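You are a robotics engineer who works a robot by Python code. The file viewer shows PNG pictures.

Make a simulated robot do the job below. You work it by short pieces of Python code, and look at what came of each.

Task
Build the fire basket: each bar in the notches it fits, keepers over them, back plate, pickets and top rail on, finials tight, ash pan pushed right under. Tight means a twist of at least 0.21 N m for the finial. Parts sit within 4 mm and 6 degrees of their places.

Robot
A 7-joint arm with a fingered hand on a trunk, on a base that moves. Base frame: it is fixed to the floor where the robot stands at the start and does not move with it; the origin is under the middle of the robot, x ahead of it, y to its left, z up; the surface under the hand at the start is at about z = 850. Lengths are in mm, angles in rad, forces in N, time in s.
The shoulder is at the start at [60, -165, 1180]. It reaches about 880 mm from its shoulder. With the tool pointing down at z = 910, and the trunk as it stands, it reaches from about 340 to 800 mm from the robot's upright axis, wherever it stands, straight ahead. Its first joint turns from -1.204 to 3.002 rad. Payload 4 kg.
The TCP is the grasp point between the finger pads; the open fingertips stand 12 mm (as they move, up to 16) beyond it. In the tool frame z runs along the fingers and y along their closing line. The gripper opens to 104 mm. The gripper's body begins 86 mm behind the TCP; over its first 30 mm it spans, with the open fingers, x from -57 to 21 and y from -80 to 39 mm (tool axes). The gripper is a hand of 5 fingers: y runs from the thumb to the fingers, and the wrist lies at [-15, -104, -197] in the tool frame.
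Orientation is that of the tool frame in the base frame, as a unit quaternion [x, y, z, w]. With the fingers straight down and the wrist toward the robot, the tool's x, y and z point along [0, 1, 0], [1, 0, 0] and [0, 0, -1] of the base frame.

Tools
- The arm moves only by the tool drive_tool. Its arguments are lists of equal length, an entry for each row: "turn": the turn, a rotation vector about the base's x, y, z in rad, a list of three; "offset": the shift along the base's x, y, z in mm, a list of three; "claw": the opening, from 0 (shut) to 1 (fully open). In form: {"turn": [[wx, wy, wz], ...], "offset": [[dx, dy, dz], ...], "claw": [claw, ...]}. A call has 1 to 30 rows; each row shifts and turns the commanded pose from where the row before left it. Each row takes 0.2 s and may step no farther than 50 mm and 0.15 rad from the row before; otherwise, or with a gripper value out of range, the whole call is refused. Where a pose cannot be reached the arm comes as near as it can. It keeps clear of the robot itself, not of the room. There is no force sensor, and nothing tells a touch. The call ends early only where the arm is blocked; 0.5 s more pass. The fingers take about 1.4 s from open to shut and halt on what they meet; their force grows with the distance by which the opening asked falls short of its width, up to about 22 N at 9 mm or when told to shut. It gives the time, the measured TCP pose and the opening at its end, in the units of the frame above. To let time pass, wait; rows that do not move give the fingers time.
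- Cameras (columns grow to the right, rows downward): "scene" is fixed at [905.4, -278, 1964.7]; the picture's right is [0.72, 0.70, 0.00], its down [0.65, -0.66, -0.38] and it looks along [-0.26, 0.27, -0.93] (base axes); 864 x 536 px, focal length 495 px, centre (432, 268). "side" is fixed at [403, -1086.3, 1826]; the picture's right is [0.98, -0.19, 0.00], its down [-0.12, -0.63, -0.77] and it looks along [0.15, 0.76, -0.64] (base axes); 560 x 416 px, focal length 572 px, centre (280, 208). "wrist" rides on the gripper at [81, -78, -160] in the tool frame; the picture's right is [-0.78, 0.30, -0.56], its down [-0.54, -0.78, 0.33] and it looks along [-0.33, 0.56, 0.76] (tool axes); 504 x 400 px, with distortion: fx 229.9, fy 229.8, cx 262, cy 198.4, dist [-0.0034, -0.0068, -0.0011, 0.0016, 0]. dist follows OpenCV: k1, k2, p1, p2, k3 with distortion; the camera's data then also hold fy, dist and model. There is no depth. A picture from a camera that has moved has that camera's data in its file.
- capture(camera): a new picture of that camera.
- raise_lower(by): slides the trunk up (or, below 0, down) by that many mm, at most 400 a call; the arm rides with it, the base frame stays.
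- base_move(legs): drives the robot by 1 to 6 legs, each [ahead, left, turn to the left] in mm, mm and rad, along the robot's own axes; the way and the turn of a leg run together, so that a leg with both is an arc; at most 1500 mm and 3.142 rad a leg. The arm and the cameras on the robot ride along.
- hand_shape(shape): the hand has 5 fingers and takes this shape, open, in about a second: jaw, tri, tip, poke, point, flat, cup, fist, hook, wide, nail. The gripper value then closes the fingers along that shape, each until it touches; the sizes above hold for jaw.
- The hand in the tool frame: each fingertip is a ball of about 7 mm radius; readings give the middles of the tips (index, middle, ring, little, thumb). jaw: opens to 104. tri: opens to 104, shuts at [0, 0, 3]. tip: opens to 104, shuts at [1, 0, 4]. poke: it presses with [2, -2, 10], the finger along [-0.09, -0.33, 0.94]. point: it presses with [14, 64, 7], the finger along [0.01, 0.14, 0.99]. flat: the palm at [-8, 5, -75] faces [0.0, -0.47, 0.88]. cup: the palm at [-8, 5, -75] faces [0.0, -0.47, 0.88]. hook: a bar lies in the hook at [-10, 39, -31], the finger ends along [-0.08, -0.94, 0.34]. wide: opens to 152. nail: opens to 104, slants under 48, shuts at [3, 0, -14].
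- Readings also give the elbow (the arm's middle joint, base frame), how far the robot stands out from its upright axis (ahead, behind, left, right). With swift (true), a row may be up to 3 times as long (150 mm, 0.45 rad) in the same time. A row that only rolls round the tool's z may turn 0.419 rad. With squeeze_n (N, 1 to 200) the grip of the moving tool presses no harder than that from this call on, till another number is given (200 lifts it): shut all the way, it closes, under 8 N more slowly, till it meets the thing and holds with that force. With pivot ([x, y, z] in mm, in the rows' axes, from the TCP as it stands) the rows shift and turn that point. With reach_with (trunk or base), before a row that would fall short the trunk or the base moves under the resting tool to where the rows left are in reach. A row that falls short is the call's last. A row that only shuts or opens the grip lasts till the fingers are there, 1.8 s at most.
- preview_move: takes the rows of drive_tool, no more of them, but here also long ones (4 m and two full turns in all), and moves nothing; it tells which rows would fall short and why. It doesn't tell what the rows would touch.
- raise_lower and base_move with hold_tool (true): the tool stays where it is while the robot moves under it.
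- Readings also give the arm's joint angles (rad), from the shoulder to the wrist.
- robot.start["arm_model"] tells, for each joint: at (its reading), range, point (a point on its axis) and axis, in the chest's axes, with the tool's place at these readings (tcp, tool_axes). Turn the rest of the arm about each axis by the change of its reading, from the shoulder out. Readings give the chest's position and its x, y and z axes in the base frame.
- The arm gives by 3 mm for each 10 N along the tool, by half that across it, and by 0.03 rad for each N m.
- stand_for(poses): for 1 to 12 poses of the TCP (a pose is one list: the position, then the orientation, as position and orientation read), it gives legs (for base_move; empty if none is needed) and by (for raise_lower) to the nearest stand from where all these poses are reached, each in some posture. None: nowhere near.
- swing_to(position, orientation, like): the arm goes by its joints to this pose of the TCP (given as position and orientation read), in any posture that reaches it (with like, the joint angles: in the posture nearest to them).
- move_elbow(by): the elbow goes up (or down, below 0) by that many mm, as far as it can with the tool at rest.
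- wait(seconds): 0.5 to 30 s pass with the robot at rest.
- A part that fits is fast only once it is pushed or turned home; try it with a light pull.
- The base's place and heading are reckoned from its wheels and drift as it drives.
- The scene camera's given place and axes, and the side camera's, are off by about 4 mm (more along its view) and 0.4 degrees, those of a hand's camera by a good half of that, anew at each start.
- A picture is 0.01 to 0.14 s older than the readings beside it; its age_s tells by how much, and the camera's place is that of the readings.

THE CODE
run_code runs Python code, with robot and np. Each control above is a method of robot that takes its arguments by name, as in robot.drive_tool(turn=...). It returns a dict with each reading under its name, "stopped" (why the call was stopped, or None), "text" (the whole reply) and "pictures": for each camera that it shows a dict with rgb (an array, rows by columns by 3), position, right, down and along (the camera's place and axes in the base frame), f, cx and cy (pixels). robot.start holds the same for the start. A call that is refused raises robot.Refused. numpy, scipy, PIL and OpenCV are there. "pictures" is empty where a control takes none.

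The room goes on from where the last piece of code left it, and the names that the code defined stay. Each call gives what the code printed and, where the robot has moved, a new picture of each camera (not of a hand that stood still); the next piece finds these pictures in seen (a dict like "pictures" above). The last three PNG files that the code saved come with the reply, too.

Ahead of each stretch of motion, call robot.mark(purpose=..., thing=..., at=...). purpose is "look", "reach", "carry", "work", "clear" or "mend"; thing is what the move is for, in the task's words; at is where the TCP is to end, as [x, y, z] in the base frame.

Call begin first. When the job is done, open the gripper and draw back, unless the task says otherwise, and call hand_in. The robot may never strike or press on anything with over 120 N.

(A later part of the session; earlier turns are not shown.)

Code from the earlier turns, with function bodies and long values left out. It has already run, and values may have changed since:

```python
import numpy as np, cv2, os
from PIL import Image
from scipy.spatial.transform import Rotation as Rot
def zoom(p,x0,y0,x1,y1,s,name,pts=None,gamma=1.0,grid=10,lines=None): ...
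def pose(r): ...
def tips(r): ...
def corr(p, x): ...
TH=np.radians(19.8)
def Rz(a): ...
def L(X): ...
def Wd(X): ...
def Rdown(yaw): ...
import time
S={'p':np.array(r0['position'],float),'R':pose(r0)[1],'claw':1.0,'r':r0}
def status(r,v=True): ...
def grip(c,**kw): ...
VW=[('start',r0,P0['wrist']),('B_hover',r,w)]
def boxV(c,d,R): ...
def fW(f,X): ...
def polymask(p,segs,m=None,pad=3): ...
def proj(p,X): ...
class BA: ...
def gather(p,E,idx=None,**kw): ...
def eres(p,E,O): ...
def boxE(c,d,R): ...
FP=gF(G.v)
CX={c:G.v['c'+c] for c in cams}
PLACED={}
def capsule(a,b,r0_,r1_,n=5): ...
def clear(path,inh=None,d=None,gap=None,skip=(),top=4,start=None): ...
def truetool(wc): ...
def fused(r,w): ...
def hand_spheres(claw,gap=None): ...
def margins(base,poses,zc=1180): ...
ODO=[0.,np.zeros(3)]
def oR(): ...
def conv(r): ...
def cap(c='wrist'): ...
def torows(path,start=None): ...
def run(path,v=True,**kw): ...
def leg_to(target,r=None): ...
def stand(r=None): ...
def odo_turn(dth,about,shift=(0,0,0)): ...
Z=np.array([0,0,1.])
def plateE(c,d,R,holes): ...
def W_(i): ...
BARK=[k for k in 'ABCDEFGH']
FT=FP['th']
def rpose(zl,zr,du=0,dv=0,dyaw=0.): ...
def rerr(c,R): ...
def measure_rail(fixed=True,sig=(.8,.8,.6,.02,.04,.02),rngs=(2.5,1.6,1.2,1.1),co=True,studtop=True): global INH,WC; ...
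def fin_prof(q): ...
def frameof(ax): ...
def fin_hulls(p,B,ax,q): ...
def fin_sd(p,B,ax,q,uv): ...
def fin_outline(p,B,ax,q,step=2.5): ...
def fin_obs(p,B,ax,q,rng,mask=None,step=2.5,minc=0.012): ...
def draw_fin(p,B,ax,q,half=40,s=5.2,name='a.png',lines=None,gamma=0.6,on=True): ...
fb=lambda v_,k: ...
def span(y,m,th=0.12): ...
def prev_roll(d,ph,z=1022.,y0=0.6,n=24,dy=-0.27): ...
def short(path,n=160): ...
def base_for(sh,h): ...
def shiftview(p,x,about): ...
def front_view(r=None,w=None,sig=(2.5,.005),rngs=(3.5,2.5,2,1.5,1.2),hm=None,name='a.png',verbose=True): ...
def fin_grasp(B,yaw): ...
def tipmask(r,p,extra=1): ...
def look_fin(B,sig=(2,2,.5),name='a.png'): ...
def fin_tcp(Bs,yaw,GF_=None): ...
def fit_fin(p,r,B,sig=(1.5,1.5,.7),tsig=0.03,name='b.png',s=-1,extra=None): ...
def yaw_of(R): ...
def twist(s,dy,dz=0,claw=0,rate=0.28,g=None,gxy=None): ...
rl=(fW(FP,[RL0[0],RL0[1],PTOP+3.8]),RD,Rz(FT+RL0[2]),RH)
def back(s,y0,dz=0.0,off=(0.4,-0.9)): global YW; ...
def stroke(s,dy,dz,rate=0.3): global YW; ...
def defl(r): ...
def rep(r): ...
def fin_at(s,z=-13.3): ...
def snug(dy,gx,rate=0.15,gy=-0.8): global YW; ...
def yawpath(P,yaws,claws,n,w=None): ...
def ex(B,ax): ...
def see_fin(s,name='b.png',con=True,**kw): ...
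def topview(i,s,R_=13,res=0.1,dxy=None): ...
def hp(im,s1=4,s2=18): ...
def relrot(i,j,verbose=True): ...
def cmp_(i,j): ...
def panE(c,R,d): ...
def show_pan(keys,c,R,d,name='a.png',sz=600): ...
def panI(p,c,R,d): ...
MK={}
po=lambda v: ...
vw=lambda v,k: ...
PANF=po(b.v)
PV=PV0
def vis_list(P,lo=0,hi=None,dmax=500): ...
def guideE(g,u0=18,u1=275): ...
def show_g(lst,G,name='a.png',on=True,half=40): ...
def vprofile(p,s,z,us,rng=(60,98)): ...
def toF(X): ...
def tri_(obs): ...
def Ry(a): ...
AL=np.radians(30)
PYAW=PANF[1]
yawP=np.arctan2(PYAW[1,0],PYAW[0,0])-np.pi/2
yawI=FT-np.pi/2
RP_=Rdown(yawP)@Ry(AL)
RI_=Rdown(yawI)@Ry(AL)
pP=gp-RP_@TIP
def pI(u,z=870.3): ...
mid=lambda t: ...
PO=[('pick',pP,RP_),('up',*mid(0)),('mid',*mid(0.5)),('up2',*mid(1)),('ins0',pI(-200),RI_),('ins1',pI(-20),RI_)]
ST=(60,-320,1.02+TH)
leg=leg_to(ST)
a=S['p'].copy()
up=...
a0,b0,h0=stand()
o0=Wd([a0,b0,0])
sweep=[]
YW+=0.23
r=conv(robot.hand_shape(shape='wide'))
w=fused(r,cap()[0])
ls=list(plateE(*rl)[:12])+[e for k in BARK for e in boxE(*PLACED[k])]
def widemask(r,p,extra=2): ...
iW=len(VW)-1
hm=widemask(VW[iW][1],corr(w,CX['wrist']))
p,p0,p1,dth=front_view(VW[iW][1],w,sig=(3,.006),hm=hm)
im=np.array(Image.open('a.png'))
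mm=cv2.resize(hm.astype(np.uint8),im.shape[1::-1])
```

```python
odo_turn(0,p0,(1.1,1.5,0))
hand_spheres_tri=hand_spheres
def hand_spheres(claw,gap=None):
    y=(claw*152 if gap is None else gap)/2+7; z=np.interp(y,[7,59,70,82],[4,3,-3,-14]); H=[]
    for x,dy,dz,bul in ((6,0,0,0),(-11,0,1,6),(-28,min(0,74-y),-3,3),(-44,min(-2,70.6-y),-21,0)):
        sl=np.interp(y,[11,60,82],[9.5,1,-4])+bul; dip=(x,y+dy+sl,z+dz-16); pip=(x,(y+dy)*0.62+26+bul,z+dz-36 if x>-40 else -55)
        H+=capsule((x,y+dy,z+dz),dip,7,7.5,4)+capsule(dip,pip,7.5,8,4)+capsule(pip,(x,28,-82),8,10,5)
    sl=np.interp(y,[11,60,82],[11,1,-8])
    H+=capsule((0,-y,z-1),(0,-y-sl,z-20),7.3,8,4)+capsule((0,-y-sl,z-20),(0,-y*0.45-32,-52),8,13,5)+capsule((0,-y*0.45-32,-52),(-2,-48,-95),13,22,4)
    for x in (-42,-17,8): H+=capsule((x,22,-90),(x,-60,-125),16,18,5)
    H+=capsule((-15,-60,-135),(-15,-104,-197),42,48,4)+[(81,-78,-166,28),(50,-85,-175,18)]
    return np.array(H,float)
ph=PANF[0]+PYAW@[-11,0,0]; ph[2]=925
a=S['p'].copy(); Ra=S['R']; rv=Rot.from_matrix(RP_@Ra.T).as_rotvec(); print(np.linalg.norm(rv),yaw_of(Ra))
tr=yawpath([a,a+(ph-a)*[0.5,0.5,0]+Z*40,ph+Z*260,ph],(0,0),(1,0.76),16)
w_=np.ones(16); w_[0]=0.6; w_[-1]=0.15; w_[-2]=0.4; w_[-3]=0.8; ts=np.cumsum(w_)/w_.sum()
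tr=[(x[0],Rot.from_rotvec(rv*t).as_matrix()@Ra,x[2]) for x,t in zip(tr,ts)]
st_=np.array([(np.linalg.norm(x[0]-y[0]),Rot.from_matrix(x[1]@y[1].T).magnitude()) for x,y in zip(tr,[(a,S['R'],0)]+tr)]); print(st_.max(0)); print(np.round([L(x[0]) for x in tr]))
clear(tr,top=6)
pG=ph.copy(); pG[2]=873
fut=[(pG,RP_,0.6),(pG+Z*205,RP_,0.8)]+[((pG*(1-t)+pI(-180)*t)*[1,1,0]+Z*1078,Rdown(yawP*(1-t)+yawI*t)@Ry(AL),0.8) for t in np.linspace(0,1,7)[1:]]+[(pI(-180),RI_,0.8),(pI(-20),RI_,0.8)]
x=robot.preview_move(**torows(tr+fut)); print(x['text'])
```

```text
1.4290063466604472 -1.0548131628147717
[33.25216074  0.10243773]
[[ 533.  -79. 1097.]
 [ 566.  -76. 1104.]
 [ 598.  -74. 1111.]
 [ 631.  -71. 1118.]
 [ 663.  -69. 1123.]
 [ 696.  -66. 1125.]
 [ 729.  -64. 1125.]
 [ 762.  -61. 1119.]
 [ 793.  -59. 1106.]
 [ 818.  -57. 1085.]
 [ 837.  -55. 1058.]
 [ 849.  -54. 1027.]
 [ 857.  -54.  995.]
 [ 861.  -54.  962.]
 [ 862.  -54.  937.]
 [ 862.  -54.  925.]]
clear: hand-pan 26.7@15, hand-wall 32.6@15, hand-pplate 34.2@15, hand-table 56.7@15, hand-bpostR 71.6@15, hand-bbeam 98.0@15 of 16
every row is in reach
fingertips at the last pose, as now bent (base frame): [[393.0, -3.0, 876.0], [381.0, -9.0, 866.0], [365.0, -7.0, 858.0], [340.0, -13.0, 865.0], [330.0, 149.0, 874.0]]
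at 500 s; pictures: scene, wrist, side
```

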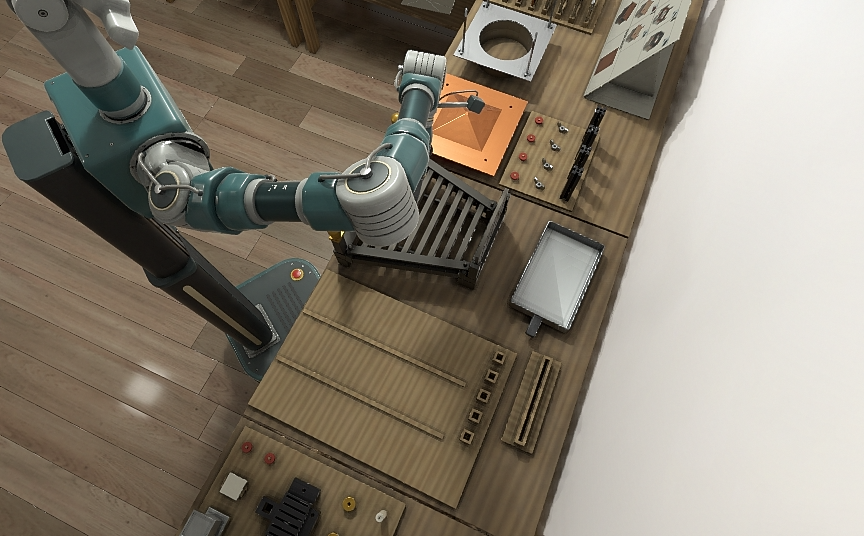

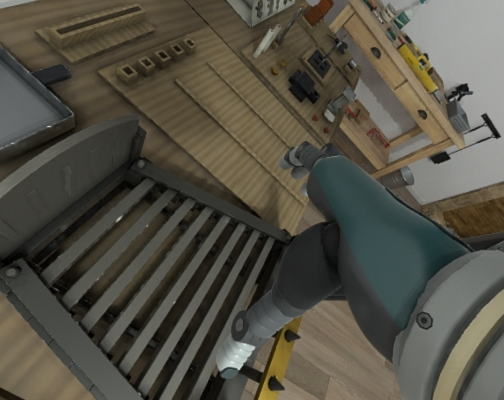

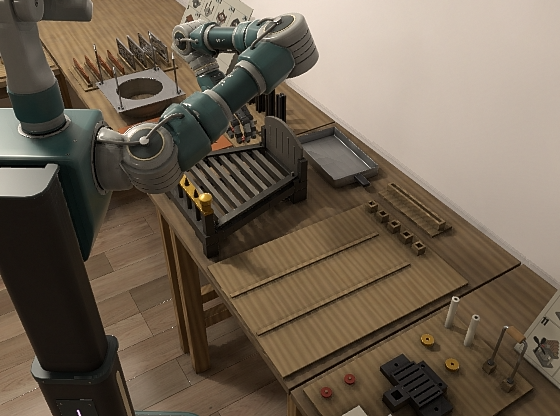

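```python
r=run(tr); print(r['fingertips'],L(r['elbow']).round())
time.sleep(0.5); w=fused(r,cap()[0]); VW.append(('pan',r,w)); p=corr(w,CX['wrist']); iH=len(VW)-1
zoom(p,0,0,504,400,2.6,'a.png',gamma=0.7,grid=20,pts=tips(r),lines=list(panE(*PANF)))
zoom(cap('side')[0],250,30,420,210,6,'b.png',gamma=0.7,grid=20)
```

```text
t=504.0 pos [828.7 243.4 922.5] err [-0.3  1.8 -2.5] rot err [-0.   2.6  4.3] gap 115.6 q [ 1.53  1.13 -2.11  1.14 -2.16  0.42 -1.28] 
[[6.2, 64.7, -0.1], [-10.1, 64.4, 1.6], [-28.6, 66.1, -3.1], [-43.0, 62.8, -22.2], [-0.2, -65.1, -2.3]] [ 570. -376. 1247.]
at 504 s; pictures: scene, wrist, side, a.png, b.png
```

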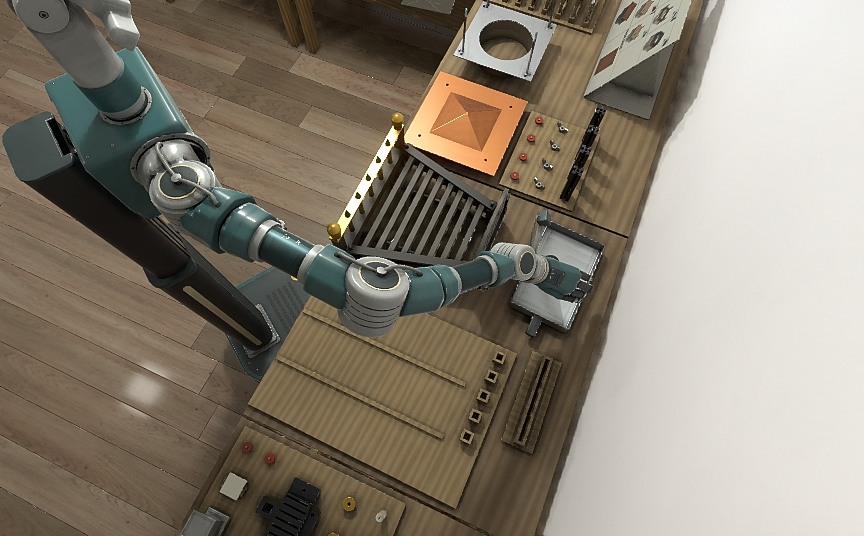

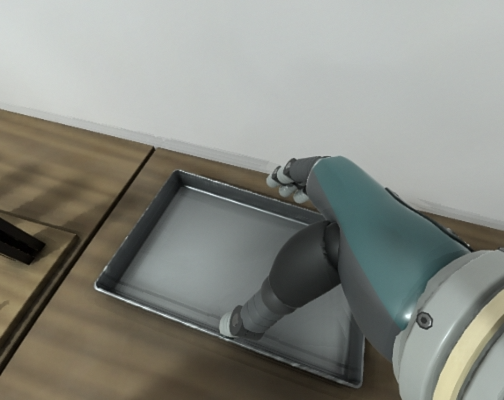

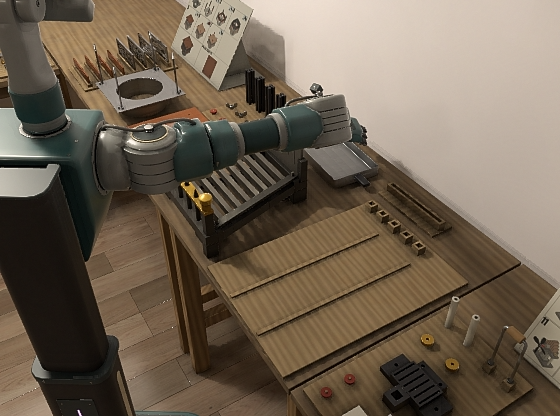

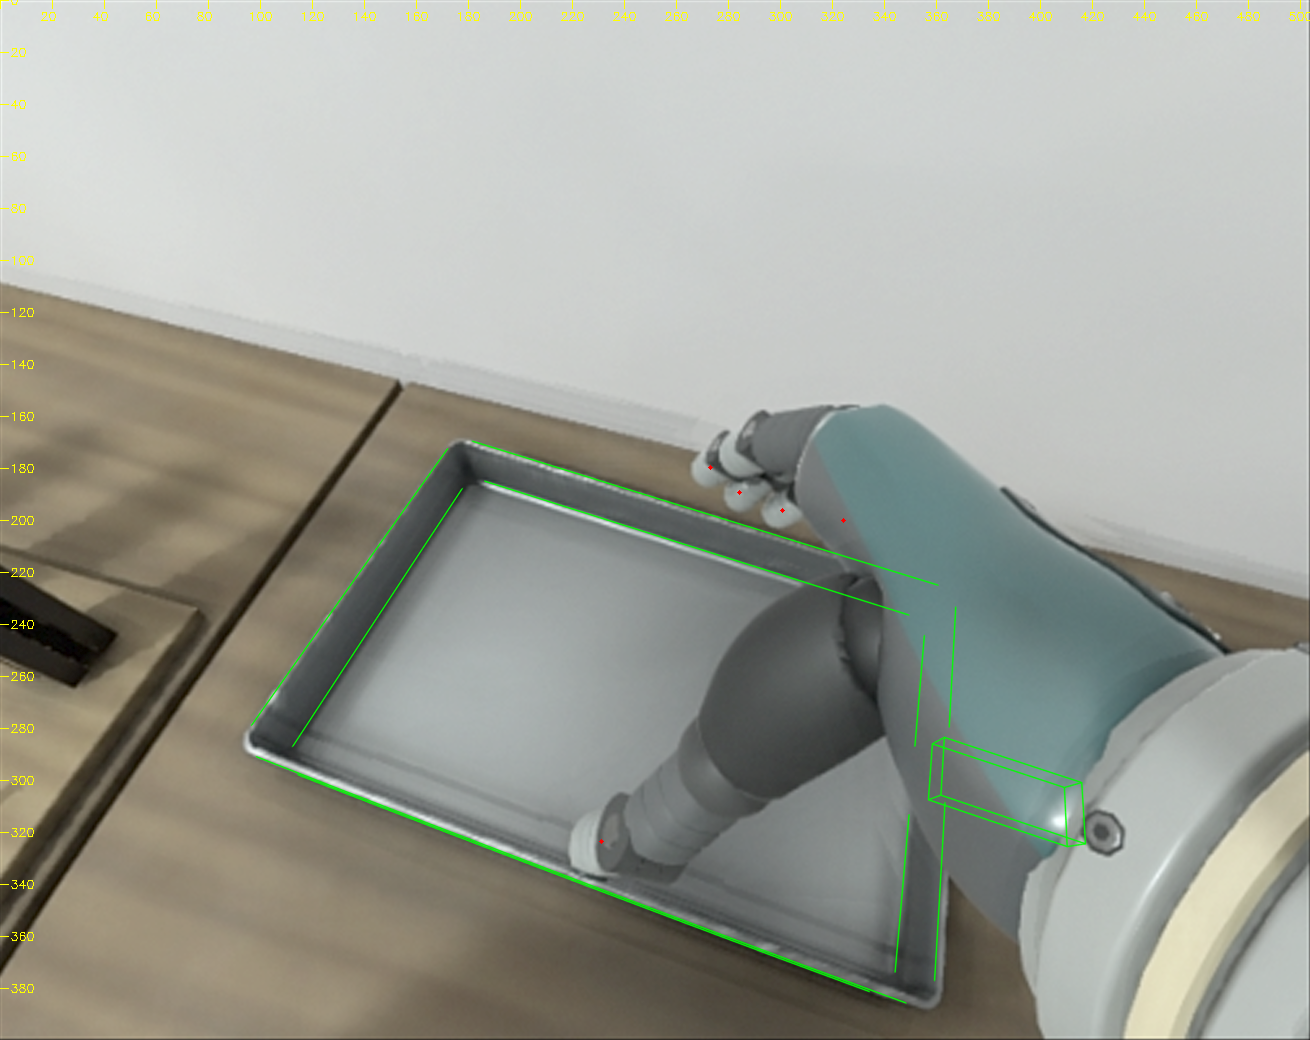

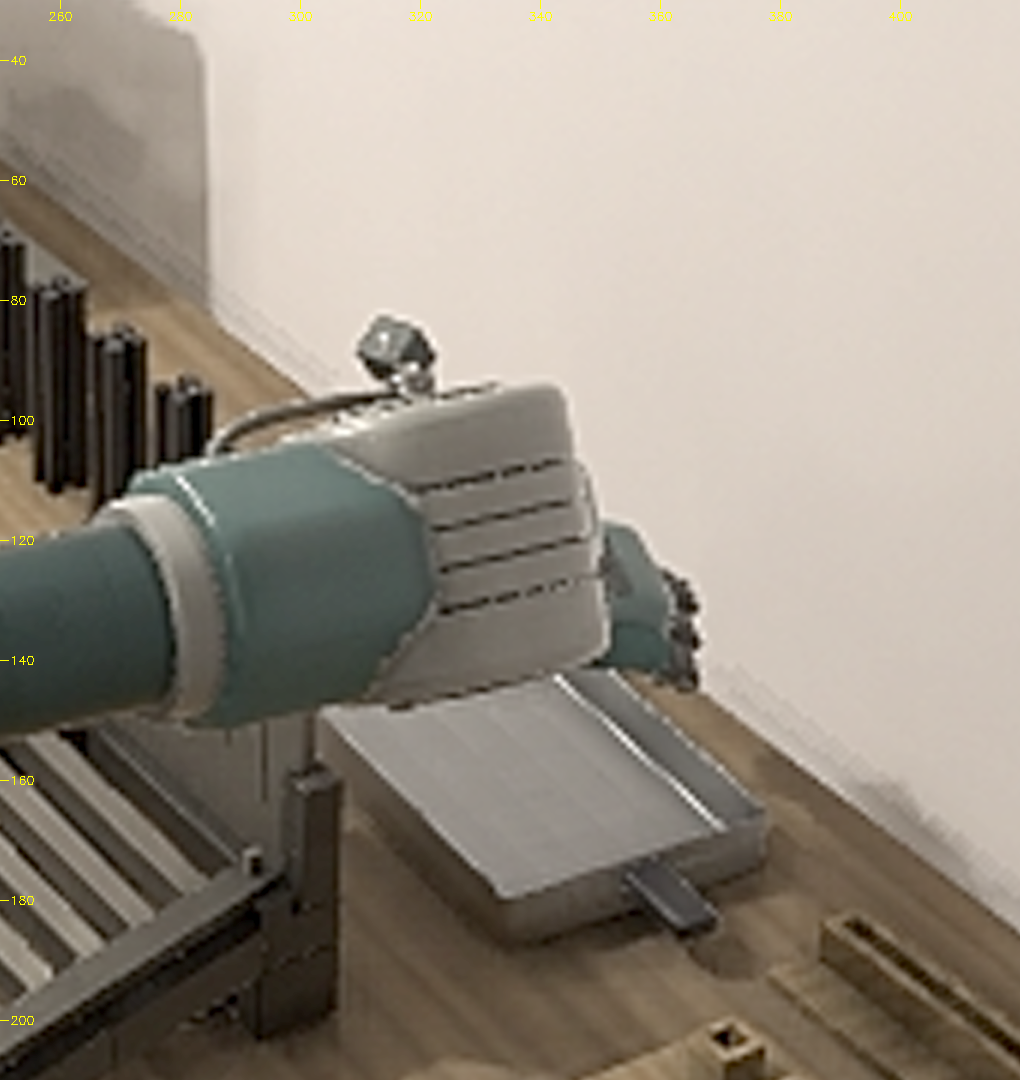

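```python
def panO(c,R,d,p,wall=0):
    """edges usable in view p: outer silhouettes"""
    return panE(c,R,d),panI(p,c,R,d)
PV[iH]=W_(iH); MK[iH]=widemask(VW[iH][1],PV[iH],3); PV[iW]=W_(iW); PV[iW]['position']=PV[iW]['position']+[1.1,1.5,0]; MK[iW]=polymask(PV[iW],boxV(fW(FP,[304,0,990]),[14,190,110],Rz(FT)),widemask(VW[iW][1],PV[iW],3),3)
b=BA(); b.add('c',np.r_[PANF[0][:2],yawP+np.pi/2],[3,3,.02]); b.add('d',PANF[2],[3,3,2,3,3,2,2]); b.add('z',np.array([850.3]),[0.3])
for k in PV: b.add('n%s'%k,np.zeros(6),[1.0,1.0,0.6]+[.002]*3 if isinstance(k,int) else [.3]*3+[.0004]*3)
for rng in (2.5,2,1.5,1.2):
    O={k:gather(vw(b.v,k),panE(*po(b.v)),panI(PV[k],*po(b.v)),rng=rng*(1 if isinstance(k,int) else 0.6),seg=12,mask=MK[k]) for k in PV}
    fun=lambda v:[eres(vw(v,k),panE(*po(v)),O[k])/(0.3 if k==iH else 0.5) for k in PV]
    b.solve(fun,nfev=8)
print([(k,len(x),round(float(np.sqrt(np.mean(x**2))),1)) for k,x in zip(PV,fun(b.v)) if len(x)])
print(L(po(b.v)[0]),b.v['c'],b.v['d'].round(2),b.sd['d'].round(2),b.v['z'],b.v['n%s'%iH].round(4))
PANF=po(b.v); pH=vw(b.v,iH); pm,Rm=truetool(pH); print('tcp in pan',(PANF[1].T@(pm-PANF[0])).round(2),'true-read',(pm-pose(S['r'])[0]).round(2),'rot vs want',(Rot.from_matrix(Rm@(Rdown(b.v['c'][2]-np.pi/2)@Ry(AL)).T).as_rotvec()*1000).round(1))
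ims=[]
for x0,y0 in ((85,255),(150,155),(310,335)):
    for on in (1,0):
        zoom(pH,x0,y0,x0+60,y0+60,10.01,'a.png',gamma=0.7,grid=10,lines=list(panE(*PANF)) if on else None); ims.append(np.array(Image.open('a.png'))[:600,:600])
Image.fromarray(np.vstack([np.hstack(ims[0::2]),np.hstack(ims[1::2])])).save('a.png')
```

```text
[('sc', 23, 0.4), ('sd', 10, 1.0), (120, 33, 0.5), (124, 25, 0.6), (57, 20, 0.3), (76, 13, 0.7), (98, 11, 0.3), (191, 36, 0.4), (190, 17, 1.0)]
[862.16356538 -42.85611455 850.28175975] [825.71010947 251.72499904   1.86154697] [236.1  147.85  31.26  51.43  20.9   28.27   9.79] [0.62 0.42 0.56 0.37 0.24 0.6  0.64] [850.28175975] [-0.3694 -0.2719 -0.6507 -0.0011 -0.0012  0.    ]
tcp in pan [-8.35 -0.53 72.38] true-read [-0.08  0.52  0.17] rot vs want [-0.7  5.8  4.7]
at 504 s; pictures: a.png
```

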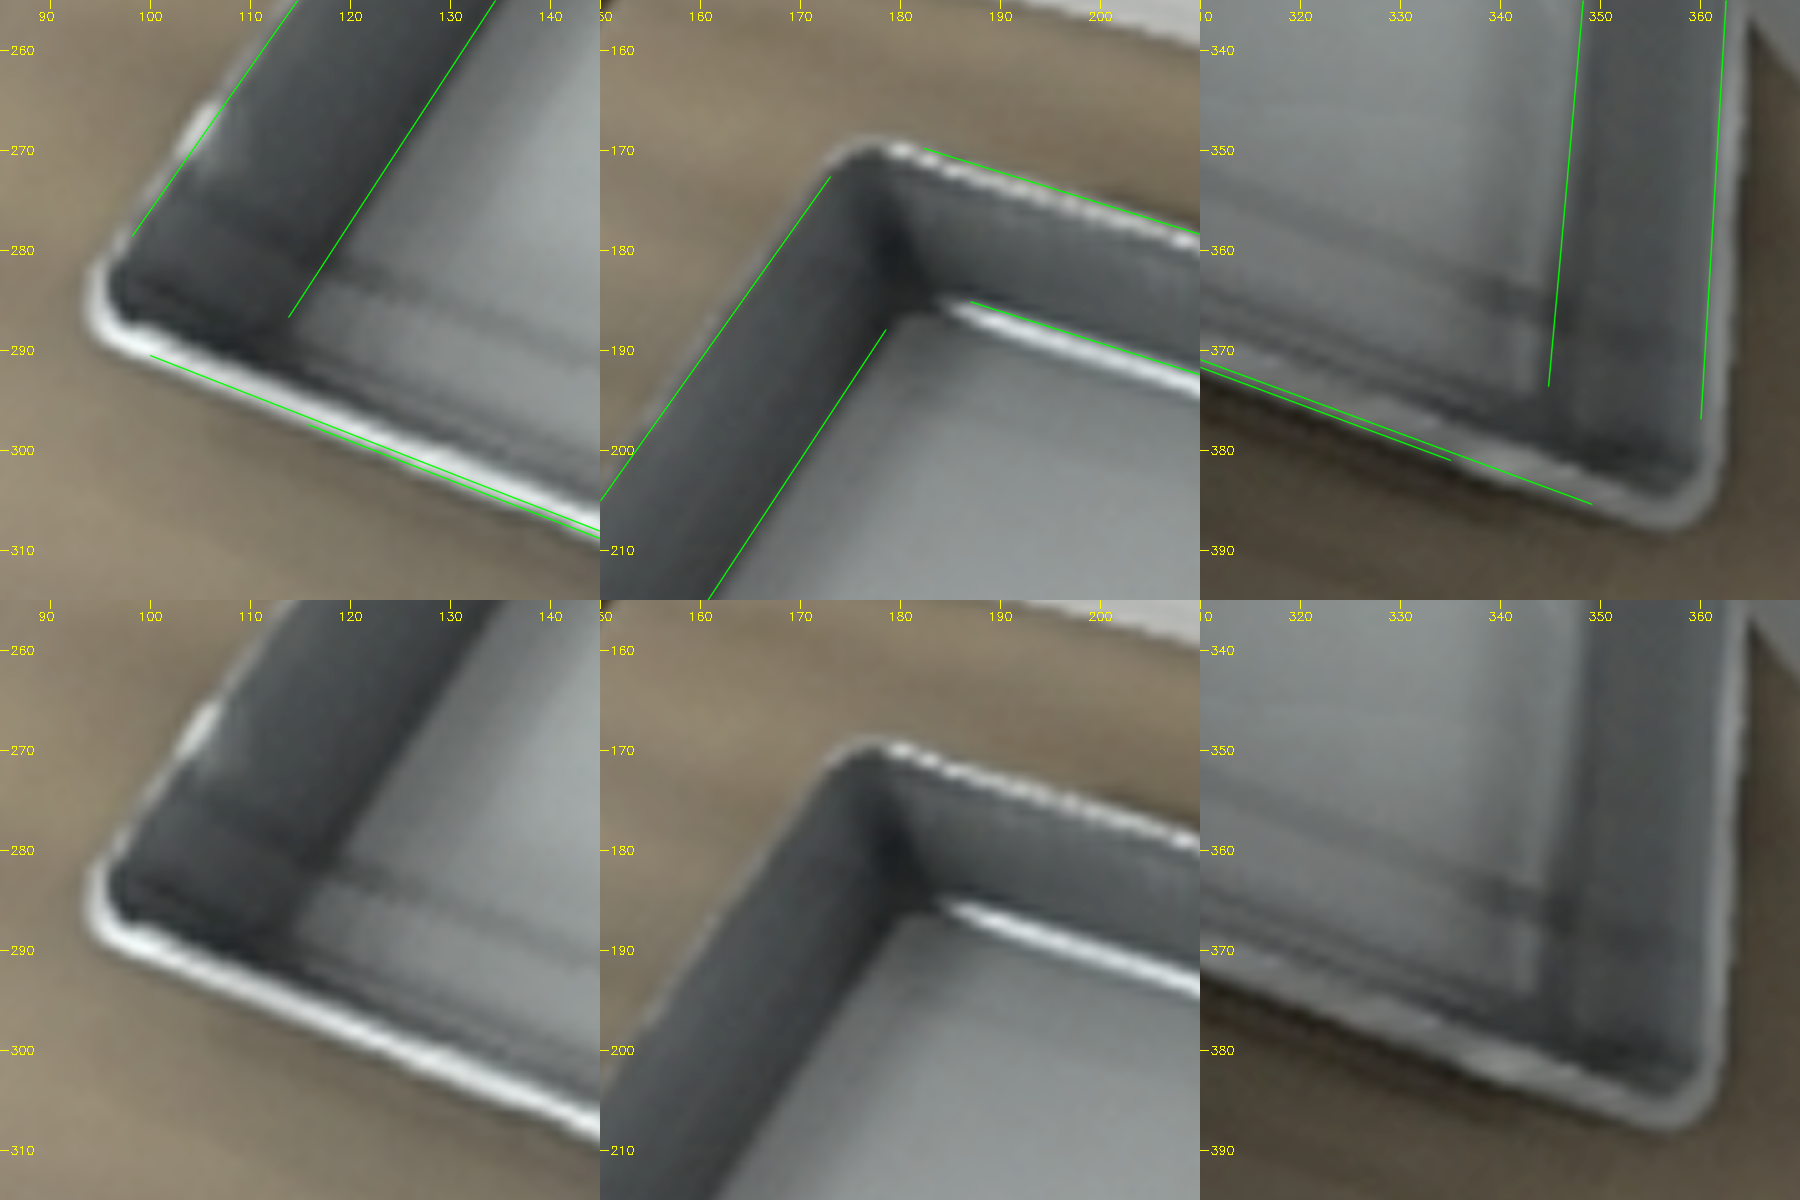

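```python
def rimE(c,R,li,wi,H=31.2,k=7):
    E=[[(li,-wi+k,H),(li,wi-k,H)],[(li-k,wi,H),(-li+k,wi,H)],[(-li,wi-k,H),(-li,-wi+k,H)],[(-li+k,-wi,H),(li-k,-wi,H)]]
    return np.array(E,float)@R.T+c
def rim_obs(p,E,rng,mask,seg=10):
    cen=proj(p,E.reshape(-1,3).mean(0))[0]; O=[]
    for j in range(4):
        a_,b_=proj(p,[E[j][0]*0.55+E[j][1]*0.45,E[j][0]*0.45+E[j][1]*0.55]); d=b_-a_; nr=np.array([-d[1],d[0]]); sg=1 if nr@(a_-cen)>0 else -1
        O.append(gather(p,E,[j],rng=rng,seg=seg,mask=mask,sign=sg,minc=0.012))
    return np.concatenate(O)
b=BA(); b.add('c',np.r_[PANF[0][:2],np.arctan2(PANF[1][1,0],PANF[1][0,0])],[2,2,.02]); b.add('d',np.array([118,72.]),[2,2])
E_=lambda v:rimE(np.r_[v['c'][:2],850.3],Rz(v['c'][2]),*v['d'])
for rng in (2.5,2,1.5):
    O=rim_obs(pH,E_(b.v),rng,MK[iH]); b.solve(lambda v:[eres(pH,E_(v),O)/0.25],nfev=8)
e=eres(pH,E_(b.v),O); print([(j,int((O[:,0]==j).sum()),round(float(np.sqrt(np.mean(e[O[:,0]==j]**2))),2)) for j in range(4)],b.v['c'],b.v['d'].round(2),b.sd['d'].round(2))
RIM=b.v['d'].copy(); PANF=(np.r_[b.v['c'][:2],850.3],Rz(b.v['c'][2]),np.array([240,148,31.2,50,21,28.2,9.8]))
def fit_pan(p,r,c,R,sig=(3,3,2,.02,.02,.03),rngs=(4,3,2,1.5),mask=None,name='a.png',verbose=True):
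    mask=widemask(r,p,2) if mask is None else mask; b=BA(); b.add('x',np.zeros(6),sig)
    po=lambda v:(c+R@v['x'][:3],R@Rot.from_rotvec(v['x'][3:]).as_matrix())
    for rng in rngs:
        O=rim_obs(p,rimE(*po(b.v),*RIM),rng,mask); b.solve(lambda v:[eres(p,rimE(*po(v),*RIM),O)/0.25],nfev=8)
    c1,R1=po(b.v); e=eres(p,rimE(c1,R1,*RIM),O); pm,Rm=truetool(p)
    if verbose: print('   n',[int((O[:,0]==j).sum()) for j in range(4)],'rms',np.sqrt(np.mean(e**2)).round(2),'shift',b.v['x'][:3].round(2),(b.v['x'][3:]*1000).round(1),'sd',b.sd['x'][:3].round(2),(b.sd['x'][3:]*1000).round(1))
    if name: zoom(p,20,110,420,400,3.4,name,gamma=0.7,grid=20,lines=list(rimE(c1,R1,*RIM)),pts=tips(r))
    return c1,R1,(Rm.T@(c1-pm),Rm.T@R1)
c1,R1,inh=fit_pan(pH,VW[iH][1],PANF[0],PANF[1])
print('tcp in pan',(R1.T@(truetool(pH)[0]-c1)).round(2),(PANF[1].T@(truetool(pH)[0]-PANF[0])).round(2))
```

```text
[(0, 12, 0.12), (1, 21, 0.2), (2, 3, 0.03), (3, 10, 0.11)] [825.13364115 251.65224381   1.86473245] [117.99  71.83] [0.08 0.07]
   n [13, 22, 3, 10] rms 0.16 shift [-0.09  0.01 -0.11] [ 0.  -4.5  0.4] sd [0.15 0.08 0.19] [2.3 5.2 0.6]
tcp in pan [-8.04 -1.08 72.51] [-8.45 -1.07 72.37]
at 504 s; pictures: a.png
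```

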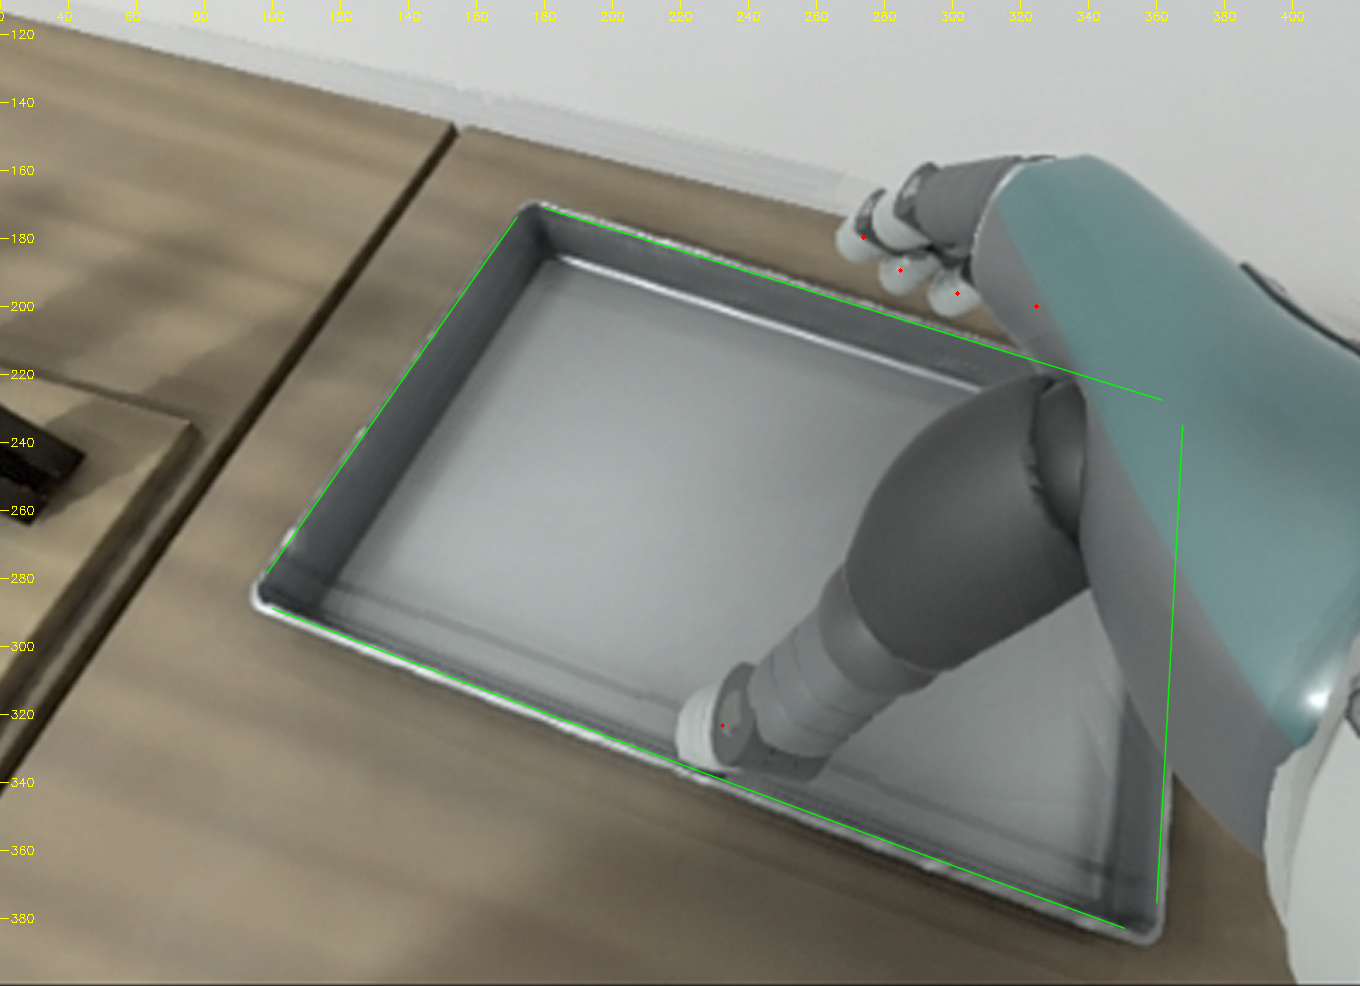

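```python
pm,Rm=truetool(pH); yawP=np.arctan2(PANF[1][1,0],PANF[1][0,0])-np.pi/2
RG_=Rot.from_rotvec(PANF[1][:,0]*-0.035).as_matrix()@Rdown(yawP)@Ry(AL)
pw=PANF[0]+PANF[1]@[-7.5,1.2,20.4]
pc_=S['p']+(pw-pm); pc_[2]-=1.0   # the arm came in 2.5 mm low; expect less at the slow end
Rc_=Rot.from_rotvec(0.6*Rot.from_matrix(pose(S['r'])[1]@S['R'].T).as_rotvec()).as_matrix().T@RG_
print(pc_,pw)
pc_[2]=pw[2]+1.3
path=[(pc_+Z*40,Rot.from_rotvec(Rot.from_matrix(Rc_@S['R'].T).as_rotvec()*0.6).as_matrix()@S['R'],0.6),(pc_+Z*25,Rc_,0.6),(pc_+Z*12,Rc_,0.6),(pc_+Z*4,Rc_,0.6),(pc_+Z*1.5,Rc_,0.66)]
clear(path,skip=('pan',),top=4)
r=run(path); print(r['fingertips'])
def see_pan(c,R,name='a.png',**kw):
    r=S['r']; time.sleep(0.4); w=fused(r,cap()[0]); VW.append(('pan',r,w)); p=corr(w,CX['wrist']); c1,R1,inh=fit_pan(p,r,c,R,name=name,**kw); pm,Rm=truetool(p)
    print('   tcp in pan',(R1.T@(pm-c1)).round(2),'hand rot in pan',(Rot.from_matrix(inh[1].T@(Rdown(-np.pi/2)@Ry(AL)).T).as_rotvec()*1000).round(1),'pan z',c1[2].round(1),'pan tilt(roll,pitch)',(np.array([R1[2,1],-R1[2,0]])*1000).round(1)); return c1,R1,inh,p
c1,R1,inh,p=see_pan(PANF[0],PANF[1])
```

```text
[826.5797586  241.83518884 872.03428538] [826.1580213  244.12624585 870.7       ]
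clear: hand-table 4.6@4, hand-pplate 10.4@3, hand-bpostR 26.1@4, hand-wall 35.9@0 of 5
t=505.5 pos [828.2 244.1 872.5] err [ 1.6  2.2 -1. ] rot err [-3.9  1.5  4.8] gap 96.1 q [ 1.35  1.07 -2.03  1.06 -2.41  0.36 -1.04] 
[[5.5, 55.1, 3.2], [-12.1, 57.3, 4.1], [-27.0, 57.3, 0.7], [-42.9, 55.9, -18.6], [0.1, -57.2, 2.5]]
   n [15, 34, 0, 10] rms 0.22 shift [-1.27 -0.59 -0.74] [-0.3 -2.1 -1.4] sd [0.25 0.11 0.33] [2.4 4.5 0.6]
   tcp in pan [-7.16  0.51 22.47] hand rot in pan [-33.5   5.6   2.9] pan z 849.6 pan tilt(roll,pitch) [-0.3 -2.1]
at 505 s; pictures: scene, wrist, side, a.png
```

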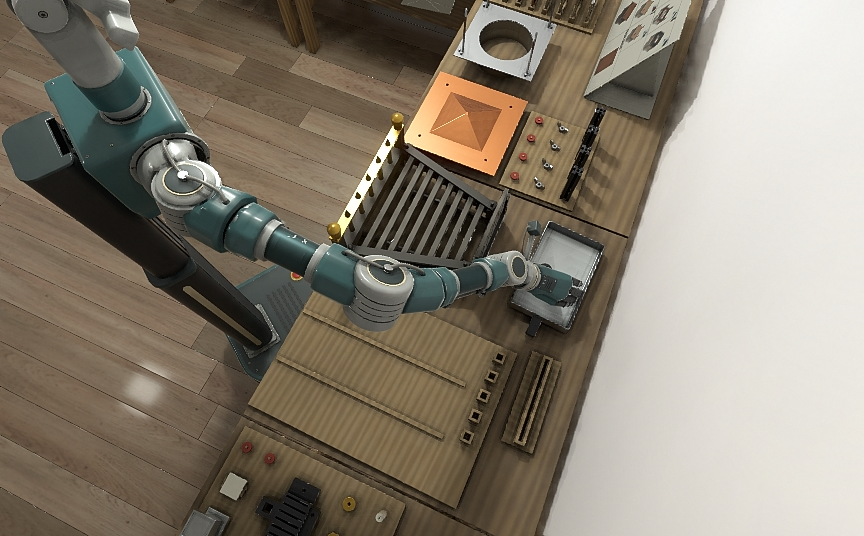

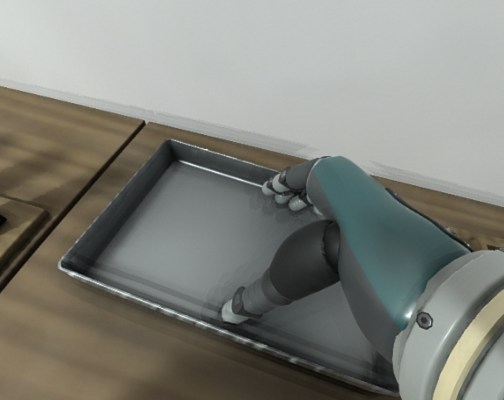

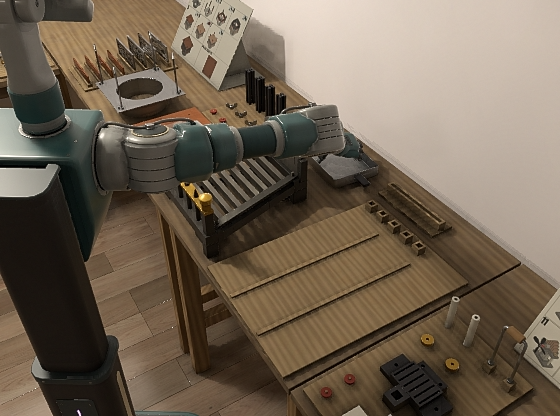

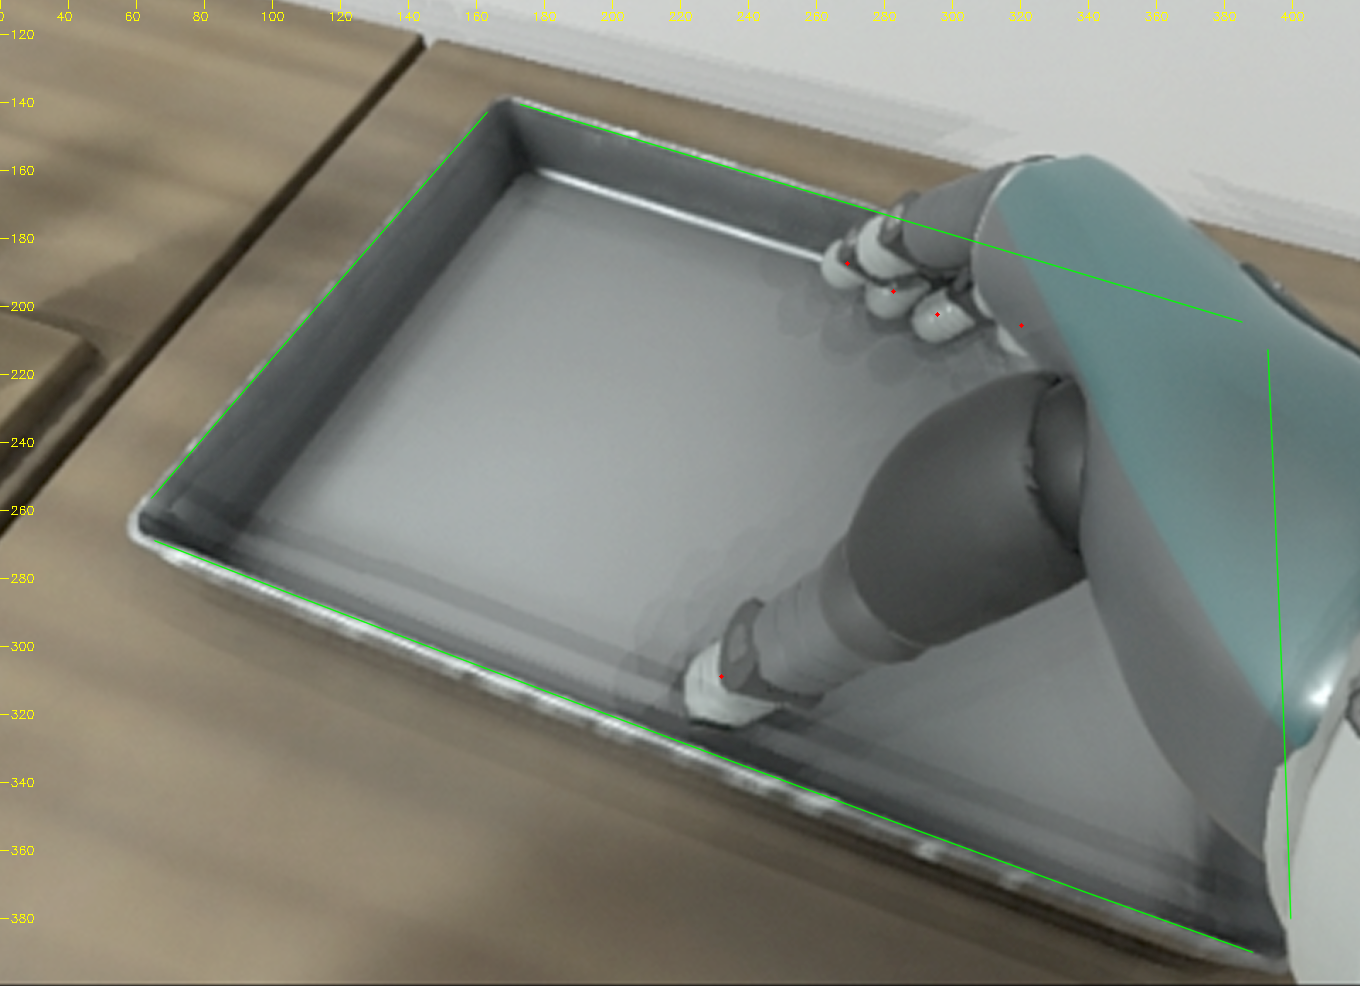

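```python
p_=S['p']-Z*1.8
r=run([(p_,S['R'],0.72)],v=False); r=grip(0.85); print(r['fingertips'])
c1,R1,inh,p=see_pan(c1,R1)
```

```text
t=507.5 pos [826.4 243.9 870.1] err [-0.2  2.  -1.6] rot err [-2.  10.4  5.8] gap 133.1 q [ 1.35  1.06 -2.04  1.05 -2.39  0.35 -1.05] 
[[6.7, 70.1, -2.8], [-11.0, 64.0, -1.5], [-27.1, 71.4, -7.2], [-44.0, 69.2, -27.4], [-2.8, -55.2, 1.2]]
   n [15, 32, 0, 8] rms 0.32 shift [-3.96  2.09  3.36] [-23.4 -11.2  12. ] sd [0.23 0.1  0.5 ] [2.3 7.1 0.7]
   tcp in pan [-2.48 -1.19 17.33] hand rot in pan [-0.8 13.3 -7.3] pan z 852.9 pan tilt(roll,pitch) [-23.8 -13.2]
at 508 s; pictures: scene, wrist, side, a.png
```

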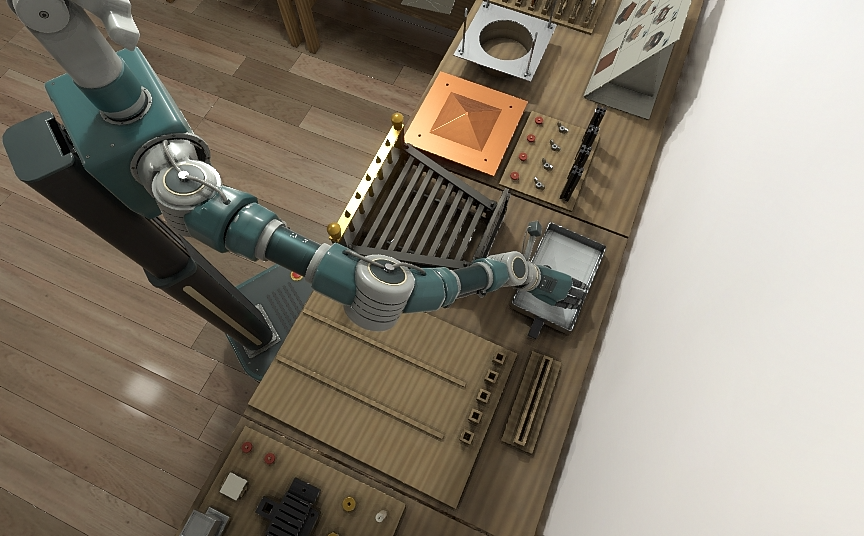

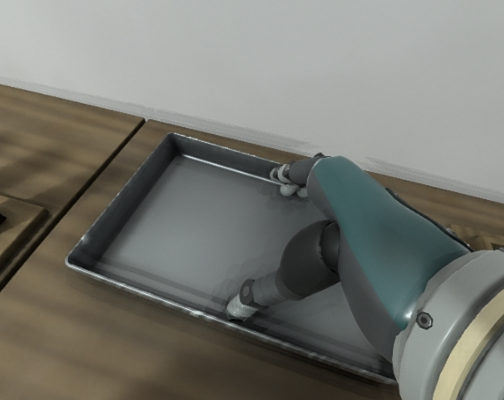

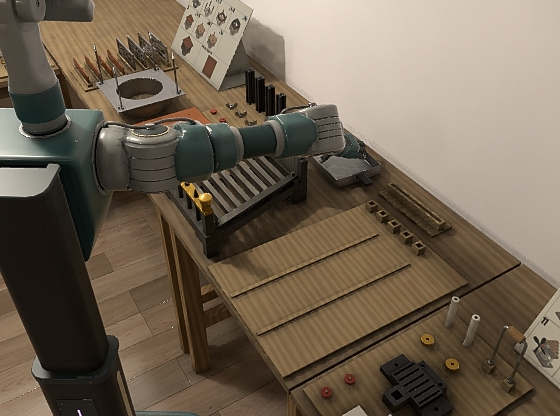

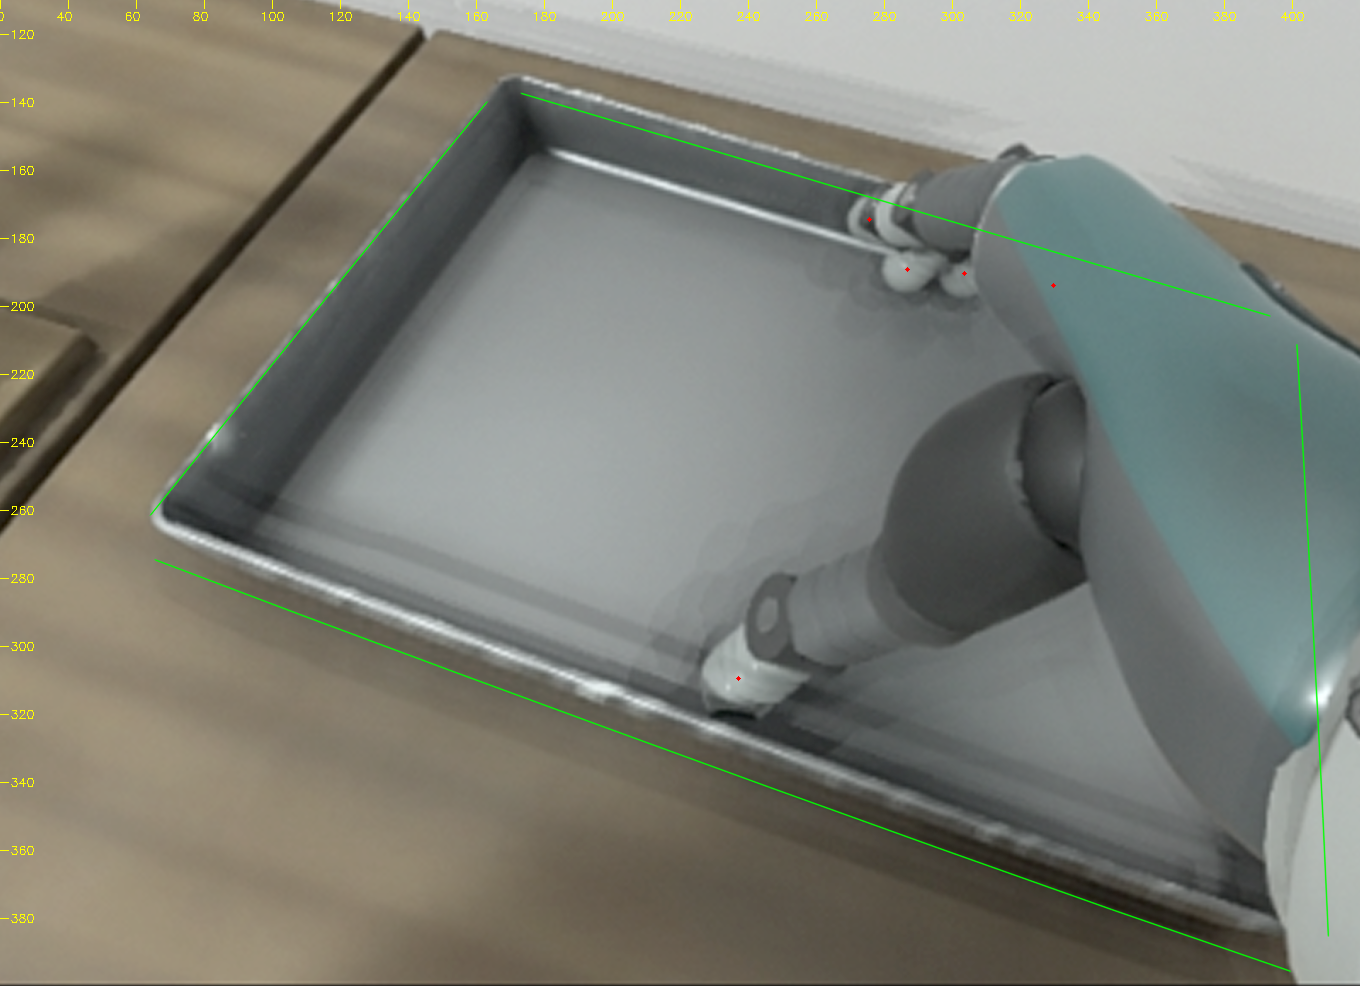

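```python
def refit(p,r,c,R,ts=(-4,0,4),us=(-10,-7,-4,0),**kw):
    best=None; m=widemask(r,p,2)
    for s_ in ts:
        for t_ in us:
            c1,R1,inh=fit_pan(p,r,c+R@[s_,t_,0],R,mask=m,name=None,verbose=False,**kw); O=rim_obs(p,rimE(c1,R1,*RIM),1.0,m); e=eres(p,rimE(c1,R1,*RIM),O); sc_=(O[:,6]*(np.abs(e)<0.5)).sum()
            if best is None or sc_>best[0]: best=(sc_,c1,R1)
    return best[1:]
c0,R0p=PANF[0],PANF[1]
c1,R1=refit(p,S['r'],c0,R0p); c1,R1,inh=fit_pan(p,S['r'],c1,R1,rngs=(1.5,1.2))
pm,Rm=truetool(p); print('moved',(R0p.T@(c1-c0)).round(1),(Rot.from_matrix(R0p.T@R1).as_rotvec()*1000).round(1),'tcp in pan',(R1.T@(pm-c1)).round(2))
print('tips in pan',((pm+np.array(S['r']['fingertips'])@Rm.T-c1)@R1).round(1)); print(S['r']['text'])
```

```text
n [15, 29, 0, 9] rms 0.17 shift [ 0.02 -0.    0.02] [-0.2  0.6 -0.1] sd [0.24 0.11 0.37] [2.4 5.  0.7]
moved [-3.8 -5.4  1.9] [-22.7  -2.3  10.3] tcp in pan [-4.    5.7  18.13]
tips in pan [[ -0.1 -64.4  24. ]
 [-14.7 -58.2  14.1]
 [-31.6 -65.5  11. ]
 [-56.3 -63.1  20.1]
 [ -5.4  60.9  15.6]]
clock: 507.5
position: [824.9, 247.6, 870.1]
orientation: [0.571, 0.779, 0.164, -0.201]
finger_gap: 133.1
shape: wide
fingertips: [[6.7, 70.1, -2.8], [-11.0, 64.0, -1.5], [-27.1, 71.4, -7.2], [-44.0, 69.2, -27.4], [-2.8, -55.2, 1.2]]
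joint angles: [1.354, 1.063, -2.035, 1.051, -2.391, 0.351, -1.052]
elbow: [658.3, -141.3, 1213.8]
joints allow a turn about the tool's z of: [1.222, -1.222]
trunk travel left (down, up): [-758.0, 152.0]
robot x, y, heading: [164.7, -276.2, 1.355]
stands out: [699.0, 240.0, 240.0, 630.0]
chest position: [170.5, -274.6, 1262.4]
chest axes: [[0.2095, 0.9778, -0.0026], [-0.9778, 0.2095, 0.0041], [0.0046, 0.0016, 1.0]]
at 508 s; pictures: a.png
```

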